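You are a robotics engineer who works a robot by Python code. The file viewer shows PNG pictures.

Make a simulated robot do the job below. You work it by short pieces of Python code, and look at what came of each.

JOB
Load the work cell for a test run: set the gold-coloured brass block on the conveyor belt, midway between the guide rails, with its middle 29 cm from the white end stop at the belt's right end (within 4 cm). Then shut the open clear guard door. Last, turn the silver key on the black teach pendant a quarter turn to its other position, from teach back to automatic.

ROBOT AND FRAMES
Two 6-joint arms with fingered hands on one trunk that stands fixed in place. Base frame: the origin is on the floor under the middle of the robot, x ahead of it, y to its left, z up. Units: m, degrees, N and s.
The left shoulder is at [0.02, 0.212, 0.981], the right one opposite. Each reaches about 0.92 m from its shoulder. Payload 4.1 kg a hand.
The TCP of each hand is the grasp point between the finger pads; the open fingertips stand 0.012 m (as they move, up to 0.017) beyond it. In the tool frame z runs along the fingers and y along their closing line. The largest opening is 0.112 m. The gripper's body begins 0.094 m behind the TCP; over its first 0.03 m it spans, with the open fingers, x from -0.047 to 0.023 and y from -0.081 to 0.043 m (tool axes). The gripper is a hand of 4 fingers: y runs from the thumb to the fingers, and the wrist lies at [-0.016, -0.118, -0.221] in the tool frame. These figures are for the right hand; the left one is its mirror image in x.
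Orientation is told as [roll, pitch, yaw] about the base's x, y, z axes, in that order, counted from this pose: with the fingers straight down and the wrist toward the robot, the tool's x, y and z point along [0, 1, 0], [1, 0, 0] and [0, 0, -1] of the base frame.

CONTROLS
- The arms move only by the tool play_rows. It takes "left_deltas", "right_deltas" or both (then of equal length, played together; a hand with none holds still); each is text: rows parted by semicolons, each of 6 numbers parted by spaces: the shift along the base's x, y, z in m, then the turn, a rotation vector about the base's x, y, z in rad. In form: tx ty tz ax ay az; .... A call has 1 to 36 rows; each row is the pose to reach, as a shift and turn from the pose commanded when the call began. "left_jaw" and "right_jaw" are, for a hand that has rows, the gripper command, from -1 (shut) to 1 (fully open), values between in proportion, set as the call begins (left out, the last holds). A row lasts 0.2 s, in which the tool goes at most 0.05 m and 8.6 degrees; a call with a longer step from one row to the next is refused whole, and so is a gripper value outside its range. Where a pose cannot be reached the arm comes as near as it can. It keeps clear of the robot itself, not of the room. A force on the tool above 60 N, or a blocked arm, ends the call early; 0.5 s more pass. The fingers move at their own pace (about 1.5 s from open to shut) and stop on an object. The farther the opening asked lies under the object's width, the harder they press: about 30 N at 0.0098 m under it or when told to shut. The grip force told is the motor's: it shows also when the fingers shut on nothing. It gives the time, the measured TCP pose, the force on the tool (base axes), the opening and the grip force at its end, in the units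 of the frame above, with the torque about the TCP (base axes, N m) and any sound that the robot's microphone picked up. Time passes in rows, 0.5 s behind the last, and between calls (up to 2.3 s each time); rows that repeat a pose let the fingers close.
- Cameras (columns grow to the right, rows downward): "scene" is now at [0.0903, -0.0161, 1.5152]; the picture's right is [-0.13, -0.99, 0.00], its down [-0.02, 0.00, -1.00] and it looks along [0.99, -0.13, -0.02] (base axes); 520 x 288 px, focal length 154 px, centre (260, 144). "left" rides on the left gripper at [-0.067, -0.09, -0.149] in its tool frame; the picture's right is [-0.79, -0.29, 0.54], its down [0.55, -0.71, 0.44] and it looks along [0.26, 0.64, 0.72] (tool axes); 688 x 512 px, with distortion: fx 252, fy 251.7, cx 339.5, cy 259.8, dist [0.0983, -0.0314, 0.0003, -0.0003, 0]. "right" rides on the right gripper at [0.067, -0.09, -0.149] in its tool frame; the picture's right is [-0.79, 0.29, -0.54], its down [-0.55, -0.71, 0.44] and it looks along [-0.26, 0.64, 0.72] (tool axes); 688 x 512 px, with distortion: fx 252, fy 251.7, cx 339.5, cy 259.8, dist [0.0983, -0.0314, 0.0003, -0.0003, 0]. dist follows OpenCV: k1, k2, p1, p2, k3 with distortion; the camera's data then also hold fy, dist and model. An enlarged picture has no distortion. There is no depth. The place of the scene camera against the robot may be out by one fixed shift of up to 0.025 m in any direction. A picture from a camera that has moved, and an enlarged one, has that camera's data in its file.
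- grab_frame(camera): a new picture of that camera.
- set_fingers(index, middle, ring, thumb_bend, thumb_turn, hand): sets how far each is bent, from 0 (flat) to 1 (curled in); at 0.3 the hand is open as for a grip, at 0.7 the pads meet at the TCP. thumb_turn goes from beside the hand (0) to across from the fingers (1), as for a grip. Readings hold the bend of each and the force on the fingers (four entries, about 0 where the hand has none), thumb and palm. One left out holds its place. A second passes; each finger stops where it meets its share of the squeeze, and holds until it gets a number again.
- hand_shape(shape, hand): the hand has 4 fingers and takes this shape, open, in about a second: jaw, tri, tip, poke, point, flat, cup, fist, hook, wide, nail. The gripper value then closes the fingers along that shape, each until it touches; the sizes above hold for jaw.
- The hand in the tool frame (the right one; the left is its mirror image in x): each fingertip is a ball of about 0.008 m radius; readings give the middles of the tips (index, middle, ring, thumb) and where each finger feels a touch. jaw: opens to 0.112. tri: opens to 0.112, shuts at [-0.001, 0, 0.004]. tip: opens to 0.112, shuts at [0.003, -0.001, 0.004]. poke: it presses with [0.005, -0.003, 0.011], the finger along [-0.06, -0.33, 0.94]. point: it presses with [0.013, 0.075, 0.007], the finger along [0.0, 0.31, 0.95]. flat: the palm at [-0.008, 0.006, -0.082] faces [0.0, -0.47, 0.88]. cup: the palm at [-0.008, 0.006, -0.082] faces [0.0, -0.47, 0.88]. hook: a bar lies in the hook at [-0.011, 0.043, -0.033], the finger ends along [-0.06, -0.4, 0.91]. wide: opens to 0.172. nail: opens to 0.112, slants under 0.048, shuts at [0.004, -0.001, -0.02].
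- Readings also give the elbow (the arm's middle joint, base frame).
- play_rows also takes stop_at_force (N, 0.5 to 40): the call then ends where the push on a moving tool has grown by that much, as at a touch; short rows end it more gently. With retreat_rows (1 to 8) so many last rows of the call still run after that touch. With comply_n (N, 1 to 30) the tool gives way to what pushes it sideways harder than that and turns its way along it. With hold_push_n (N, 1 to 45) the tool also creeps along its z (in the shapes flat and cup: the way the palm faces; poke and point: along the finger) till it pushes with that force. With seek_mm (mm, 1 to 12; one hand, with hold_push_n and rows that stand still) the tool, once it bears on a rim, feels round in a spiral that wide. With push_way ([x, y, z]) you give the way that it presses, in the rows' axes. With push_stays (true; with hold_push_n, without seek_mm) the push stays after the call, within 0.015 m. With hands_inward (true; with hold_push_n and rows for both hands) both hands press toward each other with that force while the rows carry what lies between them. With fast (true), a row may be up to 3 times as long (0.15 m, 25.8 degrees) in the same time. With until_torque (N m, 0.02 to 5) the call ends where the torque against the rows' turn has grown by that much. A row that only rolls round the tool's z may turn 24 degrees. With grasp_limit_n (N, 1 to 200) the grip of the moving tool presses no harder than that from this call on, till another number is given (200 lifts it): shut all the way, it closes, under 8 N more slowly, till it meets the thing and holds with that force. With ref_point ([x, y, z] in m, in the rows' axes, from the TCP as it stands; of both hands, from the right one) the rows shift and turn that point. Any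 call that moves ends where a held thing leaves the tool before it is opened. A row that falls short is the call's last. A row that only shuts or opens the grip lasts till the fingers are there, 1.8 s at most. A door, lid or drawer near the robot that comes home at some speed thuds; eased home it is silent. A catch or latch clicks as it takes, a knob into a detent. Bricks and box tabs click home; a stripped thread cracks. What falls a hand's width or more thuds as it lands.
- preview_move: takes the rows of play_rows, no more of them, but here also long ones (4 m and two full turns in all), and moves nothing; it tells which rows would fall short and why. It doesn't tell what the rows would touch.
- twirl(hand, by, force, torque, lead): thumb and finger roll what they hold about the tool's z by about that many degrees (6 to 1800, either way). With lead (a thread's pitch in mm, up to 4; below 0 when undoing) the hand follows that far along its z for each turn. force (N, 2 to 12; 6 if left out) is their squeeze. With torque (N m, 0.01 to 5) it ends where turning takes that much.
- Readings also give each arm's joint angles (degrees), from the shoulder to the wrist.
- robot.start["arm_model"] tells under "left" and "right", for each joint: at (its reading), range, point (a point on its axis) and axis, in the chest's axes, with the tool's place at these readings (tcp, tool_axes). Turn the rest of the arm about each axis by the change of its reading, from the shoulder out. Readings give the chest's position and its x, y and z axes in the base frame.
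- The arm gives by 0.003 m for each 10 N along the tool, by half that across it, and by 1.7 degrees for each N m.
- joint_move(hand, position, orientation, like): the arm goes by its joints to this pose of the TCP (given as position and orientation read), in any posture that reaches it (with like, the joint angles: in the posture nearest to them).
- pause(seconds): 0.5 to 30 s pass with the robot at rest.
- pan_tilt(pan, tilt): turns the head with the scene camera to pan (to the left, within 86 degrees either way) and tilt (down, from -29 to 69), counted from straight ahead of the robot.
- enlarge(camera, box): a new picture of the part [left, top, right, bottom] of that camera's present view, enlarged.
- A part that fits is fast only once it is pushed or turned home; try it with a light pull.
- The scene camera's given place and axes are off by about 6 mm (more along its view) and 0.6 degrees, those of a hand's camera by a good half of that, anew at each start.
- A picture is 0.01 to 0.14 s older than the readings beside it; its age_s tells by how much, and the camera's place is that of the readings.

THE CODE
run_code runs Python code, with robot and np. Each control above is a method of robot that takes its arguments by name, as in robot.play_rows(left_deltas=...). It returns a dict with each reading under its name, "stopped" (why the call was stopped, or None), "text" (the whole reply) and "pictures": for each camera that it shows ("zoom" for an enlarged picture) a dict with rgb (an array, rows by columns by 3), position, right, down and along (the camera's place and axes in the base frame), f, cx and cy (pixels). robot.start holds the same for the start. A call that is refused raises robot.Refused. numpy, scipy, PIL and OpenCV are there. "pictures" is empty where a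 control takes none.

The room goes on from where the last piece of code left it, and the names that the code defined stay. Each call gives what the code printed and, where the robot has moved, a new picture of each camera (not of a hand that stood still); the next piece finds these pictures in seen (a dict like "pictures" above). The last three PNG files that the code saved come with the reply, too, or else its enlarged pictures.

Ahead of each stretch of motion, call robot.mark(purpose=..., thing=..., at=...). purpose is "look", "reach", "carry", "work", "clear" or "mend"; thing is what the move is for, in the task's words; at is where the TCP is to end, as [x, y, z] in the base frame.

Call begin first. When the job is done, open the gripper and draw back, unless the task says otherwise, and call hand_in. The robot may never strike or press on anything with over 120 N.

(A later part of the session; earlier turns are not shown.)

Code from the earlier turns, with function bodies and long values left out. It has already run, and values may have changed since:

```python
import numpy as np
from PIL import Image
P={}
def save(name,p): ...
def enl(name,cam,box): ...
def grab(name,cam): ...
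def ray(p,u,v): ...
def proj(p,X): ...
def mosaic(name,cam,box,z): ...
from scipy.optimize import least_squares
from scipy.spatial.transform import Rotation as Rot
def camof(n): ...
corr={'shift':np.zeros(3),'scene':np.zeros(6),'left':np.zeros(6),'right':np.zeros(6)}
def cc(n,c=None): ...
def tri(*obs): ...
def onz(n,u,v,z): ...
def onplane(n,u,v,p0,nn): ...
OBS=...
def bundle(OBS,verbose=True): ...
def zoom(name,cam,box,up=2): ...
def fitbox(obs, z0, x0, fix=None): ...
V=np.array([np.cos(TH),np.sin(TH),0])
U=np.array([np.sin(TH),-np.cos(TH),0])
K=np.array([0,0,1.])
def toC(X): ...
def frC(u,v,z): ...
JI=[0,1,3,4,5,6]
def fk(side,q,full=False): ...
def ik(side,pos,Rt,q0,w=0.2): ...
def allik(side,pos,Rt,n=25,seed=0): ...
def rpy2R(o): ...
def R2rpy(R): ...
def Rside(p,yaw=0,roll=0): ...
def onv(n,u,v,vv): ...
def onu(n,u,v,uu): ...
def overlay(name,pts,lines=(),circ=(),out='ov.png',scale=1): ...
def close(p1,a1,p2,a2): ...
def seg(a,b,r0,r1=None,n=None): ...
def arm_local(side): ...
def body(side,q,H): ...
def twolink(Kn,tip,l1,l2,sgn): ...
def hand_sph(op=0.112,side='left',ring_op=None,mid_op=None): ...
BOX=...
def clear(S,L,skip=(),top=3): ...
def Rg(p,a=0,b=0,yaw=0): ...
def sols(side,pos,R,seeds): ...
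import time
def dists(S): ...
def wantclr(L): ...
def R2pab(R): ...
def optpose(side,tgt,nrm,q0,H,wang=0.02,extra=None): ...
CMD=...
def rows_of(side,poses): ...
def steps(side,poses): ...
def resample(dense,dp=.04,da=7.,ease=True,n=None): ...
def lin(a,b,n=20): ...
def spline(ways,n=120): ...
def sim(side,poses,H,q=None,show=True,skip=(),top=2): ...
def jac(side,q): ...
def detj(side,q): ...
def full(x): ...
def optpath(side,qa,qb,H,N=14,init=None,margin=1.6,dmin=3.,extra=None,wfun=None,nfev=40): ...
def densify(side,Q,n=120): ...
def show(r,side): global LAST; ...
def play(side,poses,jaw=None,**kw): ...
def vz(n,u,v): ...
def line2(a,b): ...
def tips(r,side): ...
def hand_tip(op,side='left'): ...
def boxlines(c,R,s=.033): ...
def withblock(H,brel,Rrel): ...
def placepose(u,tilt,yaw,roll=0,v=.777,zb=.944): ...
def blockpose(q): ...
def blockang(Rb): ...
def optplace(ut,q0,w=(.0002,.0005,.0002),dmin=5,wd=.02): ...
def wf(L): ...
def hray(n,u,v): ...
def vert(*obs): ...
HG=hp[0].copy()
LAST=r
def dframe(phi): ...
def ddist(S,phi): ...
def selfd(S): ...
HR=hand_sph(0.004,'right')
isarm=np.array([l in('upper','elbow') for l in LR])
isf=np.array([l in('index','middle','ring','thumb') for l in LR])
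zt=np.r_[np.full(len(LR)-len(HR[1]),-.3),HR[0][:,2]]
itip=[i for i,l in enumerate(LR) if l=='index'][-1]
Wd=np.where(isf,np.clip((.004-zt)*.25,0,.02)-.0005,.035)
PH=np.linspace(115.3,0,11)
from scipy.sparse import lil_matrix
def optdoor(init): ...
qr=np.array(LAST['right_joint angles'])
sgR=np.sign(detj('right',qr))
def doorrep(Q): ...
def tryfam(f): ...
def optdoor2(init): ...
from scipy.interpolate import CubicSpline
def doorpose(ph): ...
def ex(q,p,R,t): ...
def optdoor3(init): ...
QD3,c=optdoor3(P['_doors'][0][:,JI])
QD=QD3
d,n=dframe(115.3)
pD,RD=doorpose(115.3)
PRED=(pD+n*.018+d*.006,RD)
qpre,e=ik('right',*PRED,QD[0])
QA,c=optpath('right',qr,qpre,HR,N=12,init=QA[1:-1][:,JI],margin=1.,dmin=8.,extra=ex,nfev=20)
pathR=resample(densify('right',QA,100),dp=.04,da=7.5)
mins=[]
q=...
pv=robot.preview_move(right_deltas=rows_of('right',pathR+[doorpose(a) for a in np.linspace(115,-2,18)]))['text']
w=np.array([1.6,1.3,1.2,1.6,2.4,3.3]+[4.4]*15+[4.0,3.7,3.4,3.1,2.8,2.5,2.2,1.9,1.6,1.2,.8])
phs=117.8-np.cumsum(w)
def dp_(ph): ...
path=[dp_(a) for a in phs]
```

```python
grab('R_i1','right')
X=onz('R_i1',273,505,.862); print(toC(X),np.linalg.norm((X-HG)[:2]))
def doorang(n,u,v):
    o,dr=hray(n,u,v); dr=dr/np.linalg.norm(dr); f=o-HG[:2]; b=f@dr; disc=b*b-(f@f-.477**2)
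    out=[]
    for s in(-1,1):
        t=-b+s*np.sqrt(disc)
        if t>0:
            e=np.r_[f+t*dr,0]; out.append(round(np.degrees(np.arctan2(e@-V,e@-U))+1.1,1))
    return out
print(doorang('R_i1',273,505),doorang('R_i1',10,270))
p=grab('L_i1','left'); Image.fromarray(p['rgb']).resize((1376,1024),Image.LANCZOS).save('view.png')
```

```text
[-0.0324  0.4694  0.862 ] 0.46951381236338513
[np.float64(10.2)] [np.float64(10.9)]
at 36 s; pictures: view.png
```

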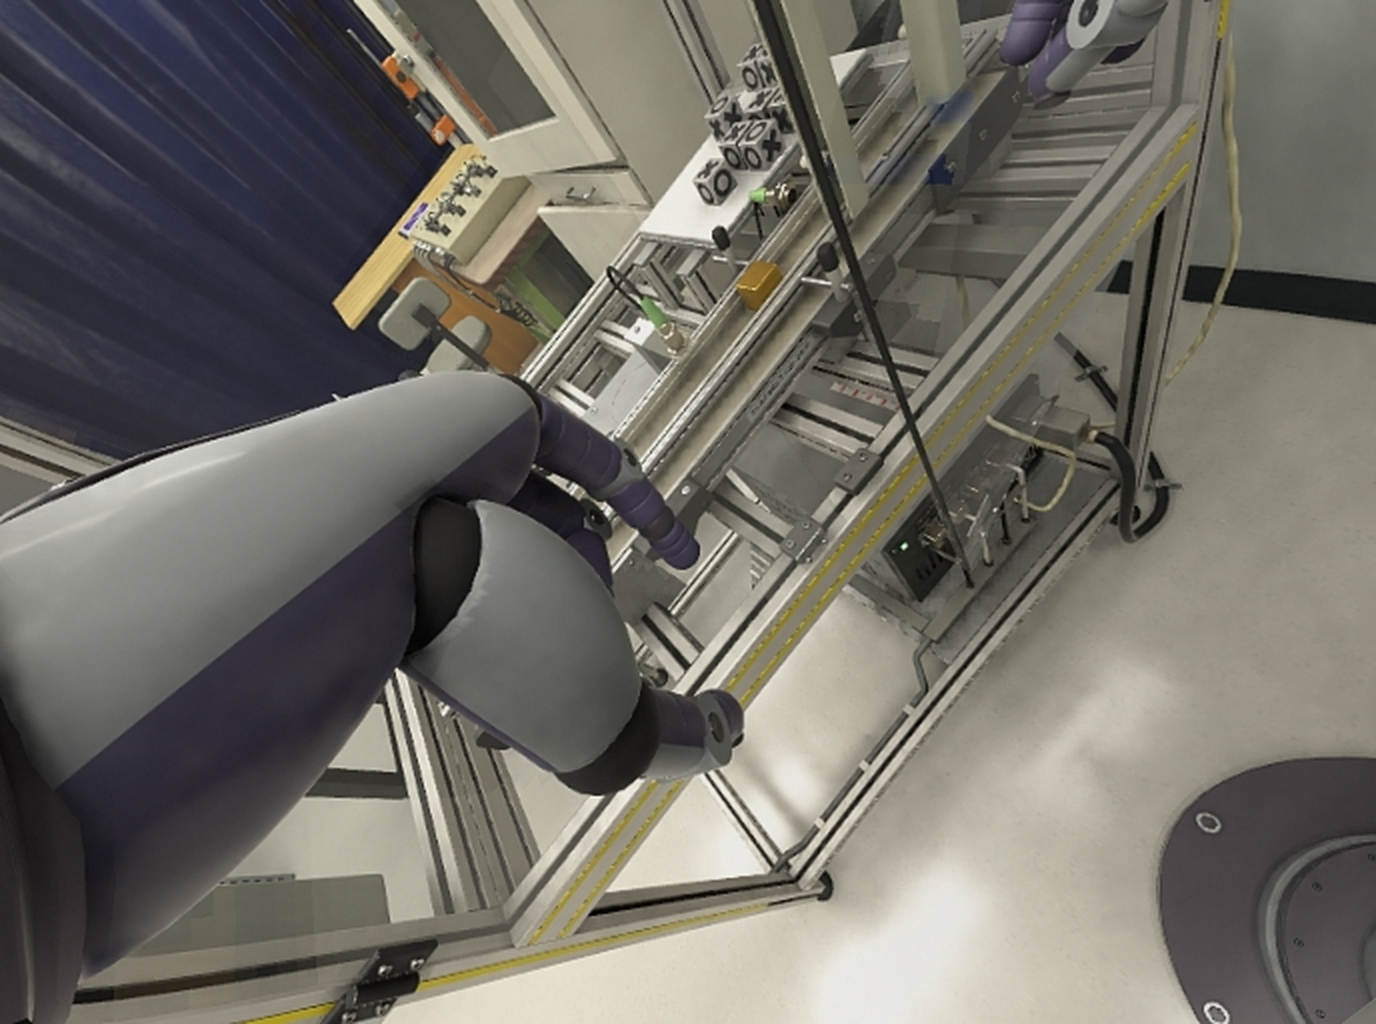

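```python
phs=[11.5,9.8,8.1,6.5,5,3.7,2.5,1.5,.6,-.2,-.9,-1.6]
path=[doorpose(a) for a in phs]; print(steps('right',path).max(0))
r=play('right',path,stop_at_force=10)
print(toC(tips(r,'right')))
zoom('L_j1','left',[370,190,470,300],2);
```

```text
[0.0112 3.8517]
stopped: stopped in row 12 (right hand): the force on the tool changed by as much as was asked; the commanded pose now lies on the row's line, as far along as the tool got t 40.5
  position [0.5071, 0.2428, 1.1832]
  orientation [31.1, -37.9, -11.2]
  force [-7.4, -5.8, -0.2]
  wrist_torque [-0.03, -0.01, 0.05]
  opening 0.0041
  gripper_force 0.0
  finger forces [9.5, 0.0, 0.1, 0.0, 0.0, 0.0]
  fingertips [[0.006, 0.0036, 0.0029], [-0.0103, 0.0101, 0.0042], [-0.0295, 0.0113, 0.0009], [0.0005, -0.011, 0.0033]]
  bend [0.72, 0.69, 0.68, 0.68, 1.0]
  joint angles [-56.4, 37.1, 0.0, 100.7, -114.8, 51.7, 145.5]
  cell [0.0599 0.559  1.1832] [('heard', 'click')]
  err [-0.004  -0.0034  0.0022] 0.23
  TEXT ["right joints allow a turn about the tool's z of: [70.0, -40.0]", 'heard: click', "stopped in row 12 (right hand): the force on the tool changed by as much as was asked; the commanded pose now lies on the row's line, as far along as the tool got"]
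[[0.0567 0.5654 1.1859]
 [0.0739 0.5644 1.1824]
 [0.0908 0.5559 1.1775]
 [0.0535 0.5553 1.1744]]
at 40 s; pictures: scene, right, L_j1.png
```

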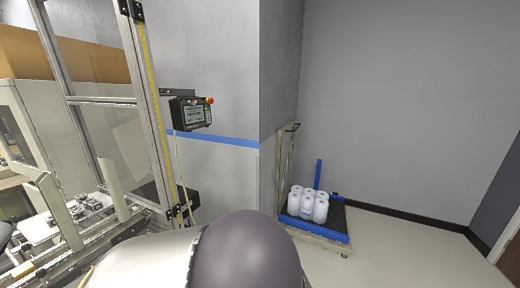

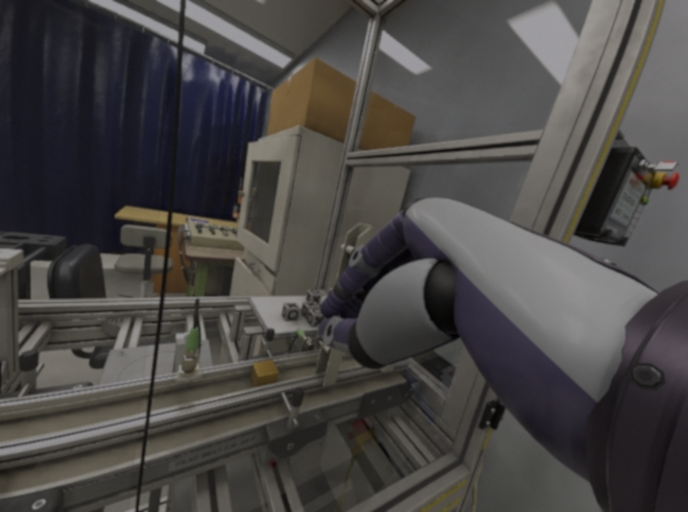

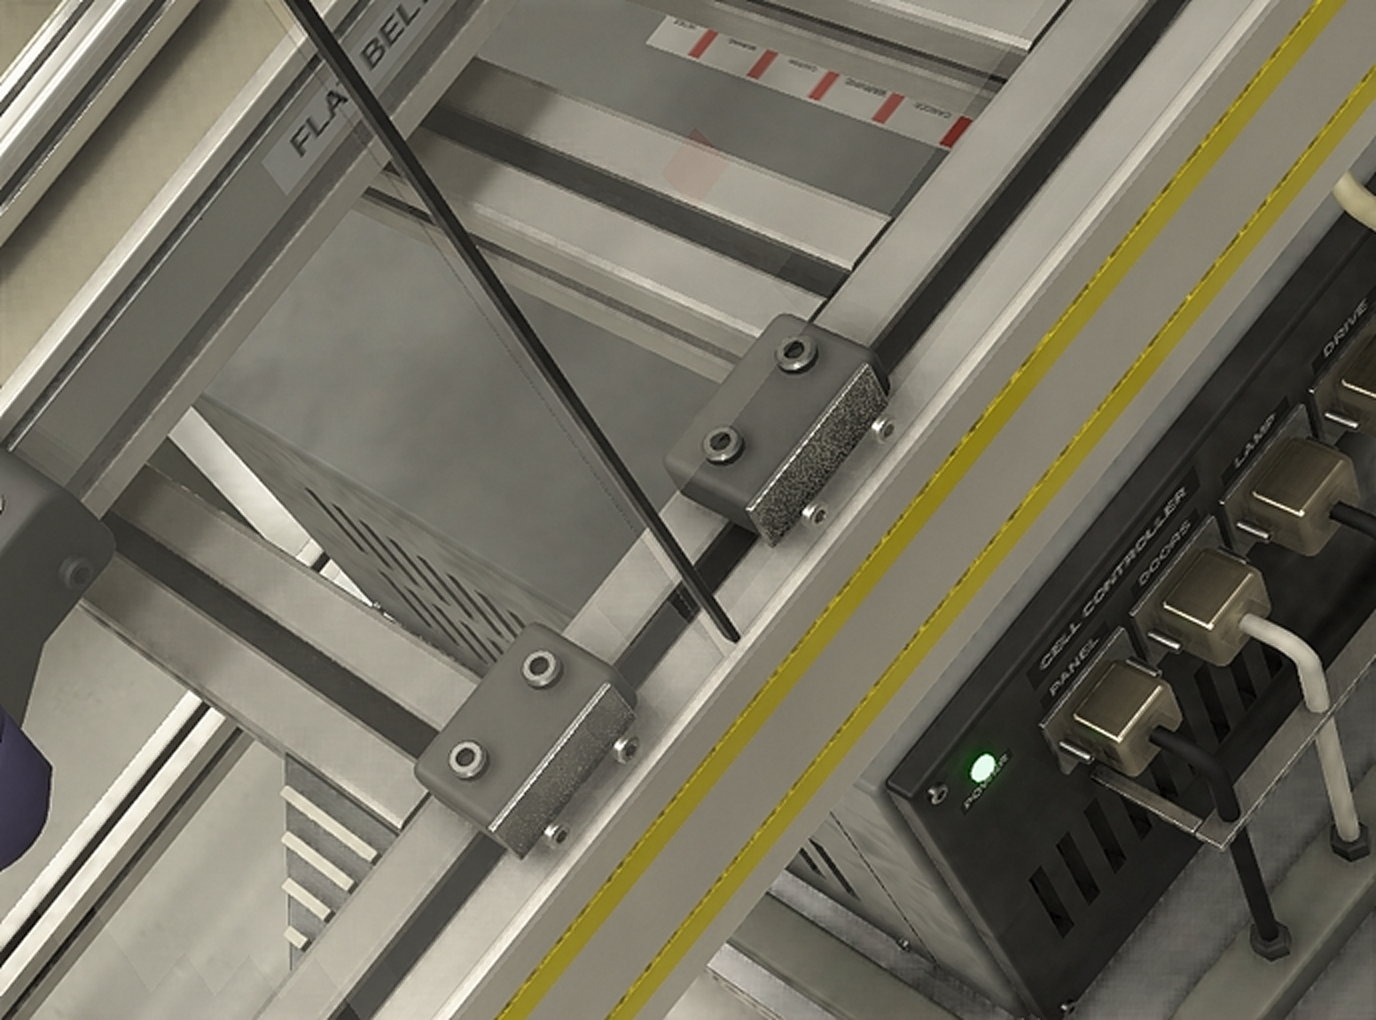

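```python
zoom('s_k1','scene',[178,90,222,114],3)
zoom('R_k1','right',[612,135,688,200],2)
zoom('R_k2','right',[560,120,688,250],2);
```

```text
at 40 s; pictures: s_k1.png, R_k1.png, R_k2.png
```

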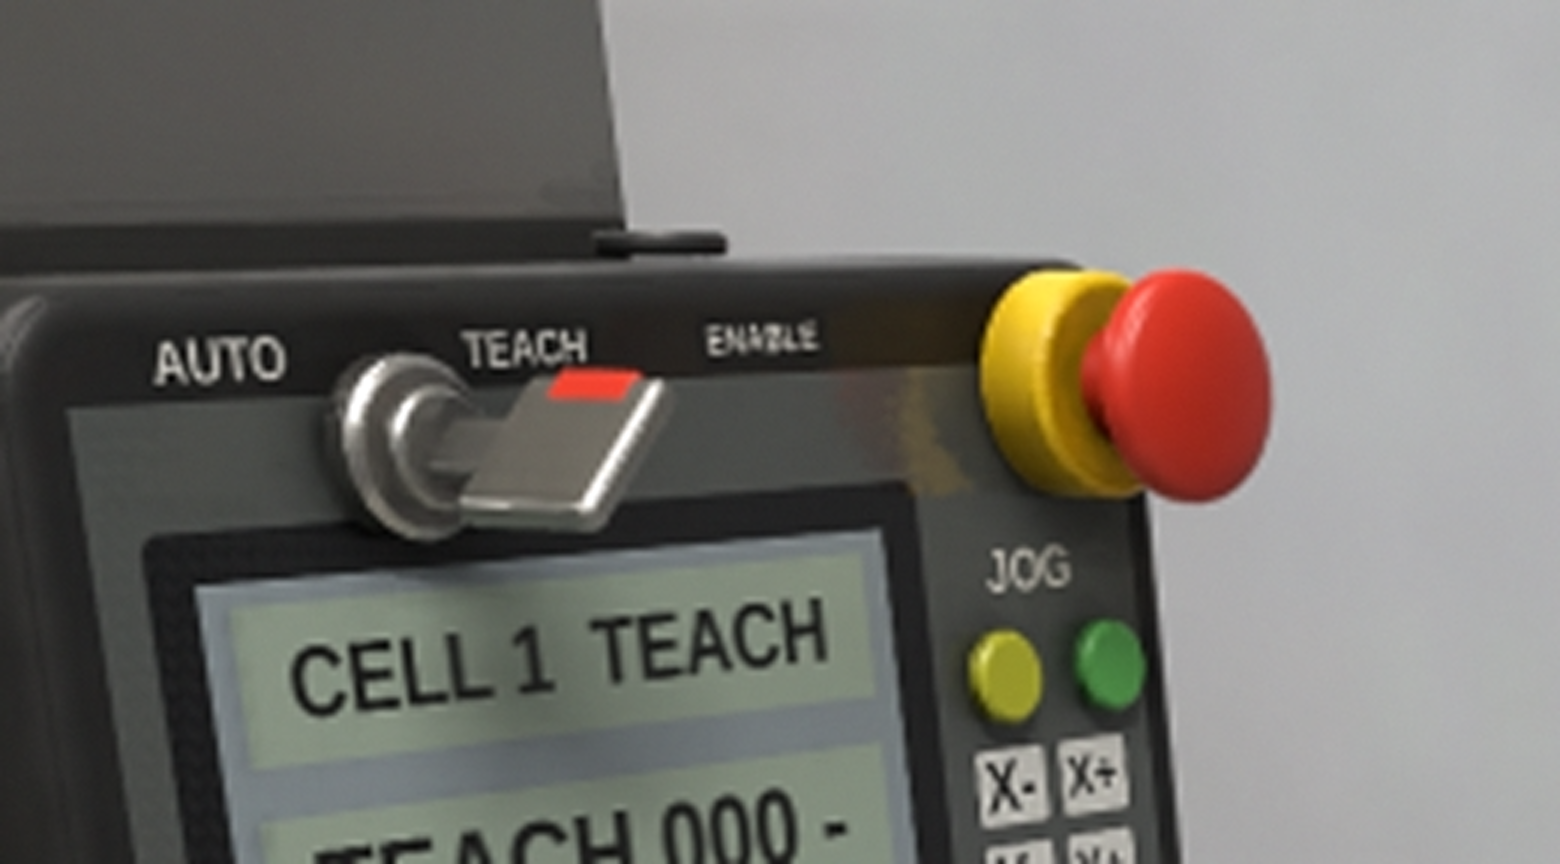

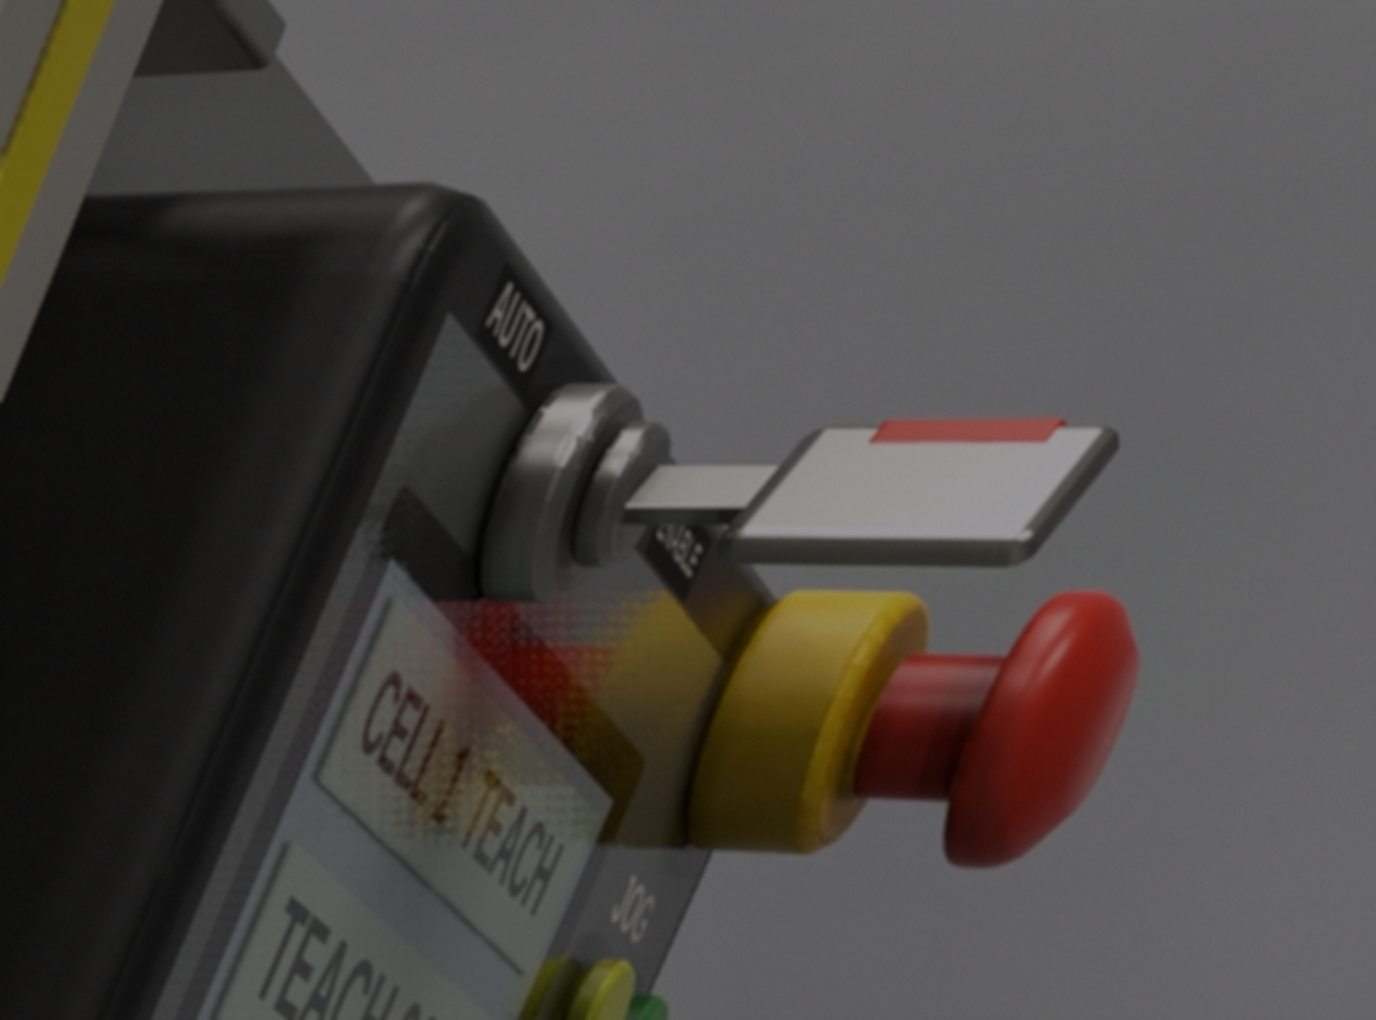

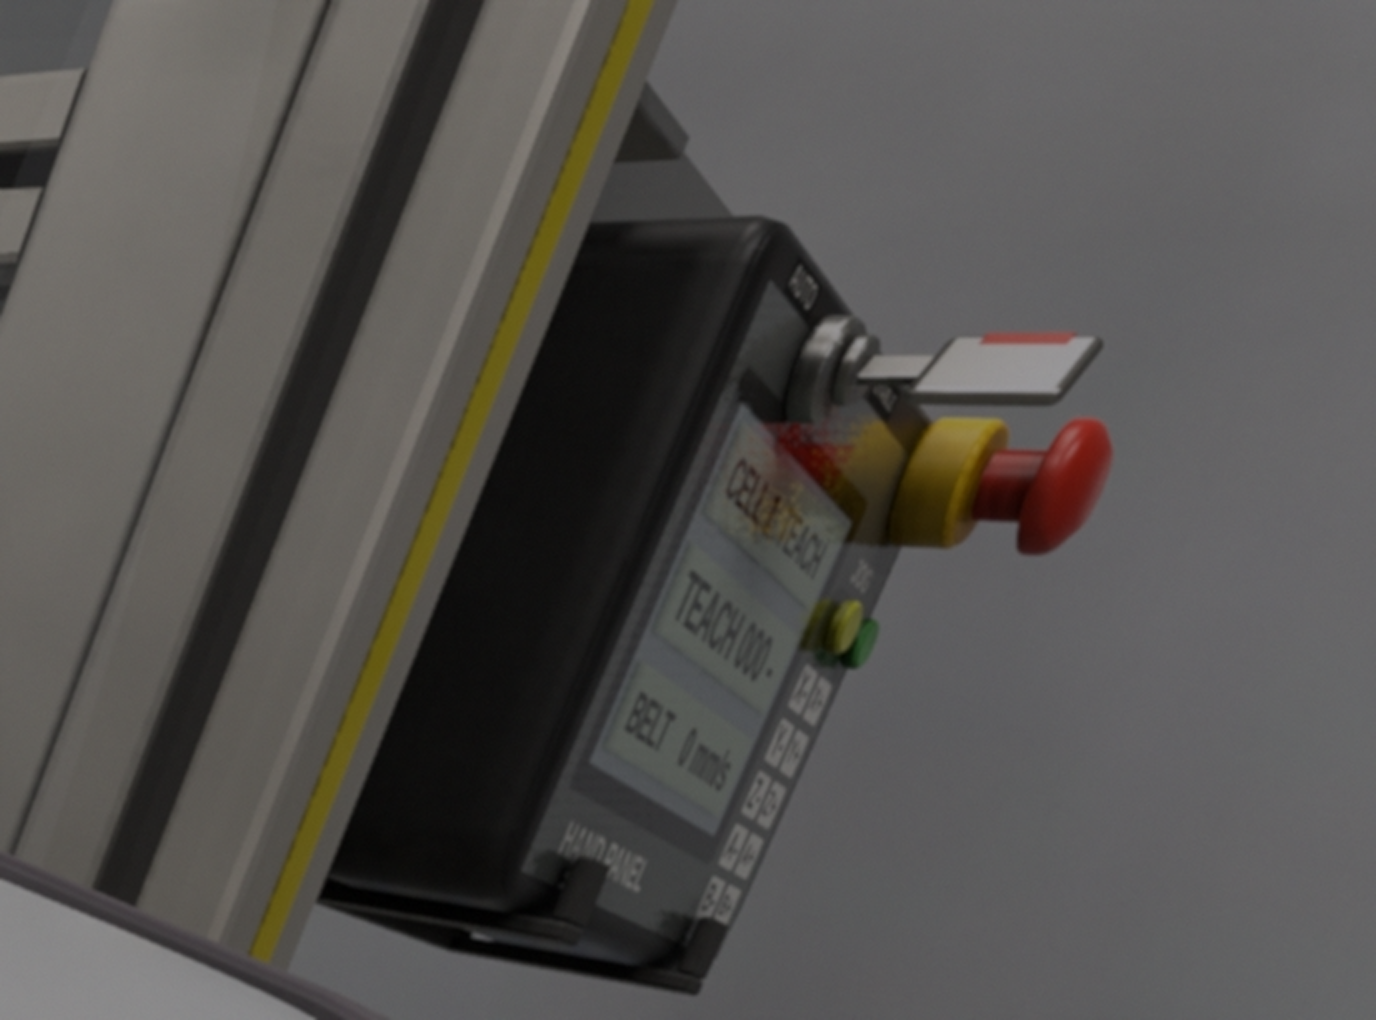

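```python
OBS.update({
'kr1':[('s_k1',549,398),('R_k1',871,441)],'kr2':[('s_k1',624,400),('R_k1',1047,441)],
'scTL':[('s_k1',195,587),('R_k1',391,561),('s_pend',384,350)],'scTR':[('s_k1',880,530),('R_k1',612,800),('s_pend',613,348)],
'kTN':[('s_k1',533,376),('R_k1',818,429)],'kTO':[('s_k1',660,380),('R_k1',1105,429)],'kBN':[('s_k1',460,499),('R_k1',727,536)],'kBO':[('s_k1',592,504),('R_k1',1024,540)],
'Rix2':[('m1',1549,560),('mR',1088,696)]})
OBS.pop('Rix2')
OBS['py']+= [('s_k1',1010,677),('R_k2',848,626)]; OBS['pg']+=[('s_k1',1114,664),('R_k2',865,642)]
OBS['scBL']=[('R_k2',589,762),('s_pend',307,593)]; OBS['scBR']=[('R_k2',714,835),('s_pend',527,578),('mR',1521,153)]
bundle(OBS,False); print(corr)
for k in ['kTN','kTO','kBN','kBO','kr1','kr2','scTL','scTR','scBL','scBR','py','pg','pB']:
    X,e=tri(*OBS[k]); print(k,toC(X),e)
print('estop',toC(tri(('s_k1',1195,386),('R_k1',1065,728))[0]))
print('barrel',toC(tri(('s_k1',437,440),('R_k1',630,495))[0]))
```

```text
{'shift': array([ 0.0071,  0.0044, -0.0194]), 'scene': array([-0.0015,  0.0034,  0.0033, -0.002 , -0.0117, -0.008 ]), 'left': array([ 0.0013,  0.0008,  0.0023,  0.0025, -0.0004, -0.0053]), 'right': array([ 0.0008, -0.0035, -0.0031,  0.0001, -0.0013,  0.    ])}
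kTN [0.5869 0.5509 1.4285] [0.0001, 0.0001]
kTO [0.5876 0.5322 1.4284] [0.0, 0.0]
kBN [0.5746 0.5513 1.4152] [0.0003, 0.0003]
kBO [0.5754 0.532  1.4152] [0.0003, 0.0003]
kr1 [0.5845 0.5464 1.4264] [0.0001, 0.0001]
kr2 [0.5845 0.535  1.4264] [0.0001, 0.0001]
scTL [0.5515 0.5684 1.4066] [0.0001, 0.0002, 0.0002]
scTR [0.6575 0.5688 1.4066] [0.0, 0.0001, 0.0]
scBL [0.5516 0.5683 1.3339] [0.0002, 0.0002]
scBR [0.6594 0.5691 1.3343] [0.0003, 0.0005, 0.0002]
py [0.6745 0.5657 1.3867] [0.0002, 0.0002, 0.0003, 0.0002, 0.0002]
pg [0.6951 0.5658 1.3867] [0.0003, 0.0001, 0.0007, 0.0001, 0.0005]
pB [0.6901 0.567  1.3214] [0.0003, 0.0005, 0.0004]
estop [0.6907 0.5438 1.4238]
barrel [0.5813 0.5607 1.421 ]
at 40 s; pictures: none, as the robot has not moved
```

```python
KEY=frC(.582,.540,1.421)
BOX.update({'rdoor':(-.05,.43,.570,.58,.86,1.82),'rhandle':(-.02,.015,.515,.57,1.48,1.645),'pendant':(.525,.715,.567,.64,1.295,1.445),'estop':(.672,.71,.54,.57,1.405,1.442),'hinge':(.40,.46,.555,.58,.96,1.015),'barrel':(.57,.594,.560,.57,1.409,1.433)})
BK=list(BOX); BLO=np.array([BOX[k][0::2] for k in BK]); BHI=np.array([BOX[k][1::2] for k in BK])
PINK=np.array([-.002,0,.004])
def keypose(th,be,ga,key=None):
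    key=KEY if key is None else key
    t=np.radians(th); w=U*np.sin(t)+K*np.cos(t); y=U*np.cos(t)-K*np.sin(t)
    R=np.array([w,y,V]).T@Rot.from_euler('YX',[be,ga],degrees=True).as_matrix()
    return key-R@PINK,R
print(np.array([U,V,K])@keypose(45,30,10)[1], 'wrist',toC(keypose(45,30,10)[0]+keypose(45,30,10)[1]@[-.016,-.118,-.221]))
for be,ga in [(30,0),(30,10),(30,-10),(35,10)]:
    print(be,ga)
    for th in [45,0,-50]:
        s,b=allik('right',*keypose(th,be,ga),n=12)
        print('  ',th,[(x[JI].round(0).tolist(),round(detj('right',x),1)) for x in s],round(b[0],4))
```

```text
[[ 0.6124  0.7578  0.2254]
 [-0.5     0.1504  0.8529]
 [ 0.6124 -0.635   0.471 ]] wrist [0.4333 0.3374 1.3814]
30 0
   45 [([-25.0, 56.0, 5.0, -58.0, 51.0, 170.0], np.float64(-12.2)), ([-23.0, 39.0, 45.0, -78.0, 40.0, -161.0], np.float64(10.1))] 0.0
   0 [([-17.0, 37.0, 49.0, 37.0, -27.0, 46.0], np.float64(-12.4))] 0.0
   -50 [([-2.0, 65.0, 9.0, -54.0, -38.0, 102.0], np.float64(7.8)), ([-3.0, 53.0, 33.0, -43.0, -46.0, 87.0], np.float64(-8.7))] 0.0
30 10
   45 [([-13.0, 37.0, 32.0, 131.0, -28.0, -13.0], np.float64(-10.4)), ([-16.0, 33.0, 62.0, -106.0, 24.0, -131.0], np.float64(12.3))] 0.0
   0 [([-1.0, 37.0, 50.0, 157.0, 23.0, -72.0], np.float64(10.6)), ([-14.0, 37.0, 54.0, 6.0, -25.0, 75.0], np.float64(-12.7))] 0.0
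   -50 [] 0.0113
30 -10
   45 [] 0.0158
   0 [([-20.0, 39.0, 43.0, 57.0, -34.0, 26.0], np.float64(-15.1)), ([-11.0, 37.0, 64.0, -149.0, 42.0, -122.0], np.float64(23.0))] 0.0
   -50 [([3.0, 54.0, 21.0, 140.0, 42.0, -86.0], np.float64(8.3)), ([-7.0, 51.0, 42.0, -24.0, -51.0, 69.0], np.float64(-16.9))] 0.0
35 10
   45 [([-16.0, 37.0, 32.0, 116.0, -29.0, 3.0], np.float64(-11.4)), ([-16.0, 34.0, 63.0, -115.0, 28.0, -120.0], np.float64(15.1))] 0.0
   0 [([-1.0, 39.0, 51.0, 162.0, 30.0, -74.0], np.float64(14.4)), ([-14.0, 39.0, 55.0, 4.0, -32.0, 80.0], np.float64(-16.4))] 0.0
   -50 [] 0.0197
at 40 s; pictures: none, as the robot has not moved
```

```python
HK=hand_sph(.003,'right')
def track(q0,be,ga,ths):
    q=q0; out=[]
    for th in ths:
        q2,e=ik('right',*keypose(th,be,ga),q)
        if e>1e-3 or np.abs(q2-q).max()>45: break
        q=q2; out.append((th,q))
    return out
t0=time.time()
starts=[np.array([-17,37,0,49,37,-27,46.]),np.array([-11,37,0,64,-149,42,-122.]),np.array([-1,37,0,50,157,23,-72.])]
for be in [15,20,25,30,35,40]:
  for ga in [-5,0,5,10,15]:
    for q0 in starts:
        q,e=ik('right',*keypose(0,be,ga),q0)
        if e>1e-3: continue
        a=track(q,be,ga,np.arange(0,56,5)); b=track(q,be,ga,np.arange(0,-66,-5))
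        if a[-1][0]>=40 and b[-1][0]<=-40:
            qa_=dict(a).get(45,a[-1][1]); qb_=dict(b).get(-50,b[-1][1])
            print(be,ga,'range',a[-1][0],b[-1][0],qa_[JI].round(0),round(detj('right',qa_),1),q[JI].round(0),round(detj('right',q),1),qb_[JI].round(0),round(detj('right',qb_),1))
print(time.time()-t0)
```

```text
20 5 range 40 -60 [-11.  41.  19. 151. -39. -41.] -6.3 [-12.  34.  41.  77.  -7.   1.] -2.8 [ -3.  44.  45. -46. -39.  82.] -13.9
25 0 range 40 -55 [-15.  47.   5. 141. -48. -34.] -0.0 [-16.  35.  46.  51. -21.  29.] -8.8 [ -4.  47.  43. -38. -45.  78.] -15.0
25 5 range 45 -50 [-13.  42.  18. 144. -41. -30.] -6.3 [-15.  35.  48.  35. -17.  45.] -7.2 [ -2.  49.  37. -51. -42.  90.] -9.7
25 10 range 55 -45 [-11.  37.  30. 146. -29. -29.] -9.3 [-14.  35.  52.  13. -17.  67.] -7.9 [ -1.  50.  34. -58. -40. 101.] -7.4
30 0 range 40 -50 [-17.  43.  17. 129. -42. -19.] -7.5 [-17.  37.  49.  37. -27.  46.] -12.4 [ -3.  53.  33. -43. -46.  87.] -8.7
30 5 range 50 -45 [-15.  40.  23. 133. -38. -17.] -9.1 [-16.  37.  52.  23. -25.  60.] -11.9 [ -2.  52.  34. -47. -44.  94.] -8.9
30 10 range 55 -40 [-13.  37.  32. 131. -28. -13.] -10.4 [-14.  37.  54.   6. -25.  75.] -12.7 [ -2.  52.  33. -53. -42. 103.] -7.2
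35 0 range 40 -45 [-18.  43.  20. 119. -41.  -7.] -9.2 [-17.  39.  50.  29. -33.  57.] -15.7 [ -4.  56.  30. -39. -47.  91.] -7.0
35 5 range 50 -40 [-17.  41.  24. 121. -37.  -4.] -10.4 [-16.  38.  53.  17. -32.  68.] -15.8 [ -3.  54.  32. -42. -45.  96.] -8.1
40 0 range 45 -40 [-20.  51.   2. 122. -50.  -9.] 0.0 [-17.  41.  50.  24. -38.  64.] -18.2 [ -4.  59.  25. -35. -47.  94.] -4.6
25.05515170097351
at 40 s; pictures: none, as the robot has not moved
```

```python
def keyang(R):
    M=np.array([K,U,V])@R   # frame at theta=0: w=K,y=U,V
    e=Rot.from_matrix(M).as_euler('ZYX',degrees=True); return e  # theta,beta,gamma
print(keyang(keypose(40,30,10)[1]))
THS=np.linspace(48,-52,11)
def optkey(init,sg,wb=.0004,dmin=6):
    N=len(THS); L=body('right',qr,HK)[1]; W=wantclr(L)*1.5
    def one(x,k):
        q=full(x); p,R=fk('right',q); th,be,ga=keyang(R); S,_=body('right',q,HK)
        r=np.r_[10*(p+R@PINK-KEY),.01*(th-THS[k]),.003*max(abs(ga)-10,0),.0002*ga,.002*max(abs(be)-42,0),.003*max(dmin-sg*detj('right',q),0),.001*max(28-q[3],0),
            .002*max(abs(q[4])-155,0),.002*max(abs(q[6])-163,0),np.maximum(W[None]-dists(S),0).max()*3]
        return r,np.r_[np.radians(x)*.02,be*wb*3,ga*wb*3]
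    nr,nf=[len(a) for a in one(init[0],0)]
    def res(x):
        o=[one(xx,k) for k,xx in enumerate(x.reshape(N,6))]; F=np.array([a[1] for a in o])
        return np.r_[np.concatenate([a[0] for a in o]),(F[2:]-2*F[1:-1]+F[:-2]).ravel(),np.diff(F,axis=0).ravel()]
    sp=lil_matrix((N*nr+(N-2)*nf+(N-1)*nf,N*6),dtype=int)
    for k in range(N):
        sp[k*nr:(k+1)*nr,k*6:k*6+6]=1
        sp[N*nr+max(k-2,0)*nf:N*nr+min(k+1,N-2)*nf,k*6:k*6+6]=1
        sp[N*nr+(N-2)*nf+max(k-1,0)*nf:N*nr+(N-2)*nf+min(k+1,N-1)*nf,k*6:k*6+6]=1
    s=least_squares(res,np.ravel(init),jac_sparsity=sp,x_scale=10.,max_nfev=80,tr_options={'atol':1e-12,'btol':1e-12,'maxiter':800})
    return np.array([full(x) for x in s.x.reshape(N,6)]),s.cost
def keyrep(Q):
    for q in Q:
        p,R=fk('right',q); print(keyang(R).round(0),q[JI].round(0),round(detj('right',q),1),np.linalg.norm(p+R@PINK-KEY).round(4),clear(*body('right',q,HK),top=2))
init=[];q=np.array([-16,33,0,62,-106,24,-131.])
for th in THS:
    be=np.interp(th,[-52,0,48],[-5,10,30]); q,e=ik('right',*keypose(th,be,np.interp(th,[-52,48],[0,10])),q); init.append(q[JI]); print(th,be,q[JI].round(0),round(e,4),round(detj('right',q),1))
QK,c=optkey(np.array(init),1); print(c); keyrep(QK)
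```

```text
[40. 30. 10.]
48.0 30.0 [ -17.   33.   60.  -98.   25. -137.] 0.0 11.8
38.0 25.833333333333336 [ -14.   32.   63. -110.   20. -134.] 0.0 10.8
28.0 21.666666666666668 [ -10.   31.   63. -122.   15. -133.] 0.0 9.2
18.0 17.5 [  -8.   31.   61. -134.   11. -132.] 0.0 7.4
8.0 13.333333333333334 [  -6.   32.   58. -146.    8. -131.] 0.0 5.4
-2.0 9.423076923076922 [  -4.   32.   53. -161.    4. -126.] 0.0 3.1
-12.0 6.5384615384615365 [  -4.   33.   52. -164.    5. -133.] 0.0057 3.3
-22.0 3.6538461538461533 [  -5.   33.   51. -164.    7. -143.] 0.0123 4.1
-32.0 0.7692307692307683 [  -5.   33.   51. -164.   10. -153.] 0.0196 5.1
-42.0 -2.115384615384616 [  -6.   34.   51. -164.   12. -163.] 0.0277 6.2
-52.0 -5.0 [  -7.   34.   51. -164.   15. -172.] 0.0372 7.5
0.0009997962504670968
[48. 25.  9.] [ -19.   34.   55.  -77.   26. -160.] 9.1 0.0 [(0.0065, 'barrel', 'middle'), (0.0095, 'pendant', 'ring')]
[38. 22.  6.] [ -17.   33.   58.  -86.   23. -161.] 9.3 0.0 [(0.0073, 'barrel', 'middle'), (0.0114, 'pendant', 'ring')]
[28. 18.  4.] [ -15.   32.   60.  -95.   21. -161.] 9.5 0.0 [(0.0082, 'barrel', 'middle'), (0.0133, 'pendant', 'ring')]
[18. 15.  2.] [ -13.   32.   61. -105.   20. -162.] 9.9 0.0 [(0.0091, 'barrel', 'middle'), (0.0154, 'pendant', 'ring')]
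[ 8. 11. -1.] [ -12.   32.   61. -116.   19. -162.] 10.4 0.0 [(0.01, 'barrel', 'middle'), (0.017, 'pendant', 'middle')]
[-2.  7. -3.] [ -11.   32.   61. -126.   20. -162.] 11.1 0.0 [(0.0109, 'barrel', 'middle'), (0.0179, 'pendant', 'middle')]
[-12.   3.  -5.] [ -10.   32.   61. -137.   21. -162.] 12.0 0.0 [(0.0108, 'barrel', 'thumb'), (0.0178, 'pendant', 'thumb')]
[-22.  -1.  -7.] [  -9.   32.   61. -147.   24. -163.] 13.2 0.0 [(0.0103, 'barrel', 'thumb'), (0.0173, 'pendant', 'thumb')]
[-32.  -5.  -9.] [  -8.   33.   60. -156.   27. -164.] 14.8 0.0 [(0.0098, 'barrel', 'thumb'), (0.0168, 'pendant', 'thumb')]
[-42. -10. -10.] [  -8.   33.   60. -162.   31. -168.] 16.6 0.0 [(0.0094, 'barrel', 'thumb'), (0.0164, 'pendant', 'thumb')]
[-51. -16. -11.] [  -7.   34.   60. -169.   34. -173.] 18.0 0.0 [(0.0091, 'barrel', 'thumb'), (0.0161, 'pendant', 'thumb')]
at 40 s; pictures: none, as the robot has not moved
```

```python
THS=np.linspace(46,-54,11)
init=[];q=np.array([-16,37,0,32,116,-29,3.])
for th in THS:
    be=np.interp(th,[-54,46],[20,35]); q,e=ik('right',*keypose(th,be,np.interp(th,[-54,46],[0,10])),q); init.append(q[JI])
for wb in [.0004,.001]:
    QK,c=optkey(np.array(init),-1,wb=wb,dmin=8); print(c); keyrep(QK); P.setdefault('_keys',[]).append(QK)
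```

```text
0.00020827429138236202
[46. 39. 10.] [-18.  39.  31. 109. -32.  11.] -12.0 0.0001 [(0.0036, 'pendant', 'ring'), (0.0037, 'barrel', 'ring')]
[36. 37.  7.] [-18.  38.  36.  96. -28.  16.] -12.0 0.0 [(0.0044, 'pendant', 'ring'), (0.0053, 'barrel', 'middle')]
[26. 36.  5.] [-18.  37.  39.  82. -26.  23.] -11.5 0.0 [(0.0055, 'pendant', 'ring'), (0.0058, 'barrel', 'middle')]
[16. 33.  2.] [-18.  37.  43.  67. -25.  29.] -11.1 0.0 [(0.0064, 'barrel', 'middle'), (0.0068, 'pendant', 'ring')]
[ 6. 31. -0.] [-18.  37.  46.  52. -26.  36.] -11.5 0.0 [(0.0071, 'barrel', 'middle'), (0.0083, 'pendant', 'ring')]
[-4. 28. -2.] [-17.  37.  49.  37. -28.  42.] -12.8 0.0 [(0.0078, 'barrel', 'middle'), (0.0097, 'pendant', 'ring')]
[-14.  26.  -4.] [-16.  37.  52.  22. -31.  47.] -15.1 0.0 [(0.0084, 'barrel', 'middle'), (0.0111, 'pendant', 'ring')]
[-24.  24.  -6.] [-15.  38.  54.  10. -35.  51.] -17.6 0.0 [(0.0089, 'barrel', 'middle'), (0.0122, 'pendant', 'ring')]
[-34.  22.  -7.] [-13.  40.  55.  -2. -40.  54.] -19.8 0.0 [(0.0093, 'barrel', 'middle'), (0.0132, 'pendant', 'ring')]
[-44.  20.  -8.] [-10.  41.  54. -13. -44.  55.] -20.9 0.0 [(0.0097, 'barrel', 'middle'), (0.0141, 'pendant', 'ring')]
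[-54.  19.  -9.] [ -8.  44.  51. -23. -47.  56.] -20.4 0.0 [(0.0101, 'barrel', 'middle'), (0.015, 'pendant', 'ring')]
0.000335167254432891
[46. 38.  6.] [-18.  40.  26. 116. -36.   3.] -11.2 0.0001 [(0.0044, 'barrel', 'ring'), (0.0045, 'pendant', 'ring')]
[36. 37.  5.] [-18.  38.  33. 100. -30.  12.] -12.3 0.0 [(0.0049, 'pendant', 'ring'), (0.0056, 'barrel', 'middle')]
[26. 36.  4.] [-18.  37.  39.  82. -27.  23.] -11.9 0.0 [(0.0054, 'pendant', 'ring'), (0.0059, 'barrel', 'middle')]
[16. 35.  3.] [-18.  37.  43.  62. -26.  35.] -11.7 0.0 [(0.006, 'pendant', 'ring'), (0.0062, 'barrel', 'middle')]
[ 6. 34.  1.] [-18.  37.  48.  41. -28.  48.] -13.0 0.0 [(0.0065, 'barrel', 'middle'), (0.0067, 'pendant', 'ring')]
[-4. 33.  0.] [-17.  38.  52.  23. -32.  58.] -15.6 0.0 [(0.0066, 'barrel', 'ring'), (0.0073, 'pendant', 'ring')]
[-14.  32.  -1.] [-14.  39.  54.   8. -37.  65.] -18.2 0.0 [(0.0057, 'barrel', 'ring'), (0.0078, 'pendant', 'ring')]
[-24.  31.  -1.] [-12.  41.  54.  -5. -41.  69.] -20.0 0.0 [(0.0056, 'barrel', 'ring'), (0.0083, 'pendant', 'ring')]
[-34.  30.  -2.] [ -9.  44.  51. -17. -44.  72.] -20.2 0.0 [(0.0065, 'barrel', 'ring'), (0.0088, 'pendant', 'ring')]
[-44.  29.  -3.] [ -6.  47.  46. -28. -47.  75.] -17.7 0.0 [(0.0076, 'barrel', 'middle'), (0.0093, 'pendant', 'ring')]
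[-54.  28.  -3.] [ -3.  52.  35. -40. -48.  80.] -10.4 0.0 [(0.0079, 'barrel', 'middle'), (0.0099, 'pendant', 'ring')]
at 40 s; pictures: none, as the robot has not moved
```

```python
HO=hand_sph(.112,'right'); LO=body('right',qr,HO)[1]
pK,RK=keypose(45,36,8); qK,e=ik('right',pK,RK,QK[0]); print(qK[JI].round(0),e,detj('right',qK))
PREK=(pK-V*.05-RK[:,2]*.02,RK); qPK,e=ik('right',*PREK,qK); print(qPK[JI].round(0),e,detj('right',qPK),clear(*body('right',qPK,HO)))
qn=np.array(LAST['right_joint angles'])
p0,R0_=CMD['right']
for back,du,dz in [(.06,.02,0),(.08,.06,.0),(.10,.15,.02),(.12,.25,.03)]:
    qb,e=ik('right',p0-V*back+U*du+K*dz,R0_,qn)
    print(back,du,qb[JI].round(0),round(e,4),round(detj('right',qb),1))
    a,b=fk('right',qb)[0],fk('right',qPK)[0]
    for t in np.linspace(0,1,9):
        q=qb+(qPK-qb)*t; S,_=body('right',q,HO); p=fk('right',q)[0]
        dl=np.linalg.norm(np.cross(p-a,(b-a)/np.linalg.norm(b-a)))
        print('   ',toC(p).round(2),round(dl,2),clear(S,LO,top=1),selfd(S)[~isarm].min().round(3))
```

```text
[-17.  39.  30. 116. -32.   3.] 2.73839985287653e-09 -11.549935520532301
[-18.  24.  56.  98. -30.  24.] 1.1157460668179504e-09 -15.829802032159469 [(0.0617, 'pendant', 'ring'), (0.0747, 'estop', 'index'), (0.0793, 'barrel', 'ring')]
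0.06 0.02 [ -57.   28.  114. -117.   54.  150.] 0.0 30.0
Traceback (most recent call last):
  File "code56", line 14, in <module>
    print('   ',toC(p).round(2),round(dl,2),clear(S,LO,top=1),selfd(S)[~isarm].min().round(3))
                                                              ~~~~~~~~^^^^^^^^
IndexError: boolean index did not match indexed array along axis 0; size of axis is 115 but size of corresponding boolean axis is 117
at 40 s; pictures: none, as the robot has not moved
```

```python
na=int(isarm.sum())
for back,du,dz in [(.06,.02,0),(.10,.15,.02),(.14,.30,.06)]:
    qb,e=ik('right',p0-V*back+U*du+K*dz,R0_,qn)
    print(back,du,qb[JI].round(0),round(e,4),round(detj('right',qb),1))
    a,b=fk('right',qb)[0],fk('right',qPK)[0]
    for t in np.linspace(0,1,9):
        q=qb+(qPK-qb)*t; S,_=body('right',q,HO); p=fk('right',q)[0]
        dl=np.linalg.norm(np.cross(p-a,(b-a)/np.linalg.norm(b-a)))
        print('   ',toC(p).round(2),round(dl,2),clear(S,LO,top=1),selfd(S)[na:].min().round(3))
```

```text
0.06 0.02 [ -57.   28.  114. -117.   54.  150.] 0.0 30.0
    [0.08 0.5  1.18] 0.0 [(0.0191, 'rdoor', 'index')] 0.054
    [0.14 0.51 1.15] 0.06 [(0.0042, 'rdoor', 'index')] 0.078
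    [0.16 0.52 1.14] 0.08 [(-0.0044, 'rdoor', 'index')] 0.095
    [0.18 0.53 1.18] 0.06 [(-0.012, 'rdoor', 'index')] 0.114
    [0.21 0.56 1.24] 0.06 [(-0.0142, 'rdoor', 'middle')] 0.134
    [0.29 0.57 1.32] 0.09 [(-0.0146, 'rdoor', 'ring')] 0.154
    [0.39 0.55 1.38] 0.09 [(-0.0134, 'rpost', 'middle')] 0.173
    [0.49 0.51 1.41] 0.05 [(0.0106, 'pendant', 'ring')] 0.192
    [0.58 0.47 1.41] 0.0 [(0.0617, 'pendant', 'ring')] 0.209
0.1 0.15 [ -41.   13.  123. -130.   42.  151.] 0.0 20.4
    [0.21 0.46 1.2 ] 0.0 [(0.0591, 'rdoor', 'index')] 0.104
    [0.26 0.47 1.18] 0.04 [(0.0438, 'rdoor', 'index')] 0.122
    [0.28 0.48 1.19] 0.05 [(0.0305, 'rdoor', 'index')] 0.132
    [0.29 0.5  1.22] 0.05 [(0.0114, 'rdoor', 'index')] 0.143
    [0.32 0.52 1.28] 0.06 [(-0.0043, 'rdoor', 'index')] 0.156
    [0.38 0.53 1.35] 0.08 [(-0.0032, 'rdoor', 'middle')] 0.169
    [0.45 0.52 1.4 ] 0.07 [(0.0226, 'pendant', 'middle')] 0.183
    [0.52 0.49 1.42] 0.04 [(0.0361, 'pendant', 'ring')] 0.196
    [0.58 0.47 1.41] 0.0 [(0.0617, 'pendant', 'ring')] 0.209
0.14 0.3 [ -17.    2.  115. -150.   16.  158.] 0.0 7.9
    [0.36 0.42 1.24] 0.0 [(0.0991, 'rdoor', 'index')] 0.18
    [0.39 0.44 1.27] 0.01 [(0.0849, 'rdoor', 'index')] 0.182
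    [0.42 0.45 1.3 ] 0.02 [(0.078, 'rdoor', 'index')] 0.185
    [0.44 0.46 1.35] 0.04 [(0.0718, 'pendant', 'middle')] 0.188
    [0.47 0.47 1.39] 0.05 [(0.0626, 'pendant', 'middle')] 0.192
    [0.51 0.46 1.42] 0.05 [(0.062, 'barrel', 'ring')] 0.196
    [0.55 0.46 1.44] 0.04 [(0.0676, 'barrel', 'ring')] 0.2
    [0.57 0.46 1.43] 0.02 [(0.0719, 'estop', 'middle')] 0.205
    [0.58 0.47 1.41] 0.0 [(0.0617, 'pendant', 'ring')] 0.209
at 40 s; pictures: none, as the robot has not moved
```

```python
BACK=(p0-V*.145+U*.21+K*.04,R0_)
qb,e=ik('right',*BACK,qn); print(qb[JI].round(0),e,detj('right',qb))
print([clear(body('right',qb+(qPK-qb)*t,HO)[0],LO,top=1)[0] for t in np.linspace(0,1,9)])
ways=[(p0,R0_),(p0-V*.05+U*.025+K*.003,R0_),BACK]
path=resample(spline(ways),dp=.042); q=qn
for p,R in path:
    q,e=ik('right',p,R,q); S,_=body('right',q,HR); print(toC(p).round(3),q[JI].round(0),round(detj('right',q),1),selfd(S)[na:].min().round(3))
pv=robot.preview_move(right_deltas=rows_of('right',path))['text']; print(pv); assert 'every row is in reach' in pv
robot.mark(purpose="clear",thing="clear guard door",at=BACK[0].round(3).tolist())
r=play('right',path)
robot.mark(purpose="reach",thing="silver key on the teach pendant",at=pK.round(3).tolist())
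r=robot.hand_shape(shape='tri',hand='right'); show(r,'right')
zoom('L_j2','left',[370,190,470,300],1);
```

```text
[ -33.    3.  126. -134.   33.  150.] 2.968614452465294e-11 14.067988108181469
[(0.1041, 'rdoor', 'index'), (0.0848, 'rdoor', 'index'), (0.0662, 'rdoor', 'index'), (0.046, 'rdoor', 'index'), (0.0331, 'rdoor', 'index'), (0.0411, 'rpost', 'middle'), (0.0385, 'pendant', 'ring'), (0.0537, 'pendant', 'ring'), (0.0617, 'pendant', 'ring')]
[0.066 0.54  1.184] [ -57.   34.  105. -116.   52.  147.] 32.3 0.069
[0.083 0.51  1.186] [ -56.   29.  112. -117.   53.  149.] 30.4 0.062
[0.113 0.492 1.19 ] [ -53.   24.  117. -120.   51.  150.] 27.8 0.065
[0.143 0.474 1.194] [ -50.   20.  121. -123.   49.  151.] 25.1 0.071
[0.174 0.457 1.2  ] [ -47.   15.  124. -125.   47.  151.] 22.3 0.08
[0.205 0.441 1.207] [ -43.   11.  126. -128.   43.  150.] 19.6 0.093
[0.236 0.427 1.215] [ -38.    7.  127. -131.   39.  150.] 16.9 0.11
[0.259 0.418 1.22 ] [ -35.    4.  126. -133.   35.  150.] 15.0 0.123
[0.27  0.414 1.223] [ -33.    3.  126. -134.   33.  150.] 14.1 0.13
every row is in reach
right fingertips at the last pose, as now bent (base frame): [[0.499, -0.004, 1.224], [0.507, -0.02, 1.22], [0.508, -0.038, 1.215], [0.488, -0.007, 1.212]]
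stopped: None t 42.7
  position [0.4943, -0.0104, 1.2217]
  orientation [31.2, -37.8, -11.4]
  force [-0.5, 0.7, 0.4]
  wrist_torque [-0.01, 0.0, 0.01]
  opening 0.0046
  gripper_force 0.1
  finger forces [0.0, 0.0, 0.0, 0.0, 0.0, 0.0]
  fingertips [[0.0066, 0.0097, 0.0046], [-0.0103, 0.0101, 0.0042], [-0.0295, 0.0113, 0.0009], [0.0005, -0.011, 0.0033]]
  bend [0.69, 0.69, 0.68, 0.68, 1.0]
  joint angles [-33.4, 3.4, 0.0, 126.4, -134.0, 33.5, 149.8]
  cell [0.2686 0.4151 1.2217] []
  err [ 0.0002  0.0017 -0.0015] 0.19
  TEXT ["right joints allow a turn about the tool's z of: [110.0, -10.0]"]
stopped: None t 43.6
  position [0.4943, -0.0101, 1.2216]
  orientation [31.1, -37.8, -11.5]
  force [0.0, 0.4, -0.9]
  wrist_torque [0.0, 0.01, -0.01]
  opening 0.1036
  gripper_force 0.1
  finger forces [0.0, 0.0, 0.0, 0.1, 0.0, 0.0]
  fingertips [[0.0129, 0.0626, 0.0037], [-0.0112, 0.0625, 0.0048], [-0.0272, -0.02, -0.0421], [0.0002, -0.0632, 0.0017]]
  bend [0.31, 0.31, 0.92, 0.35, 0.98]
  joint angles [-33.6, 3.5, 0.0, 126.4, -133.7, 33.8, 149.6]
  cell [0.2683 0.4152 1.2216] []
at 44 s; pictures: scene, right, L_j2.png
```

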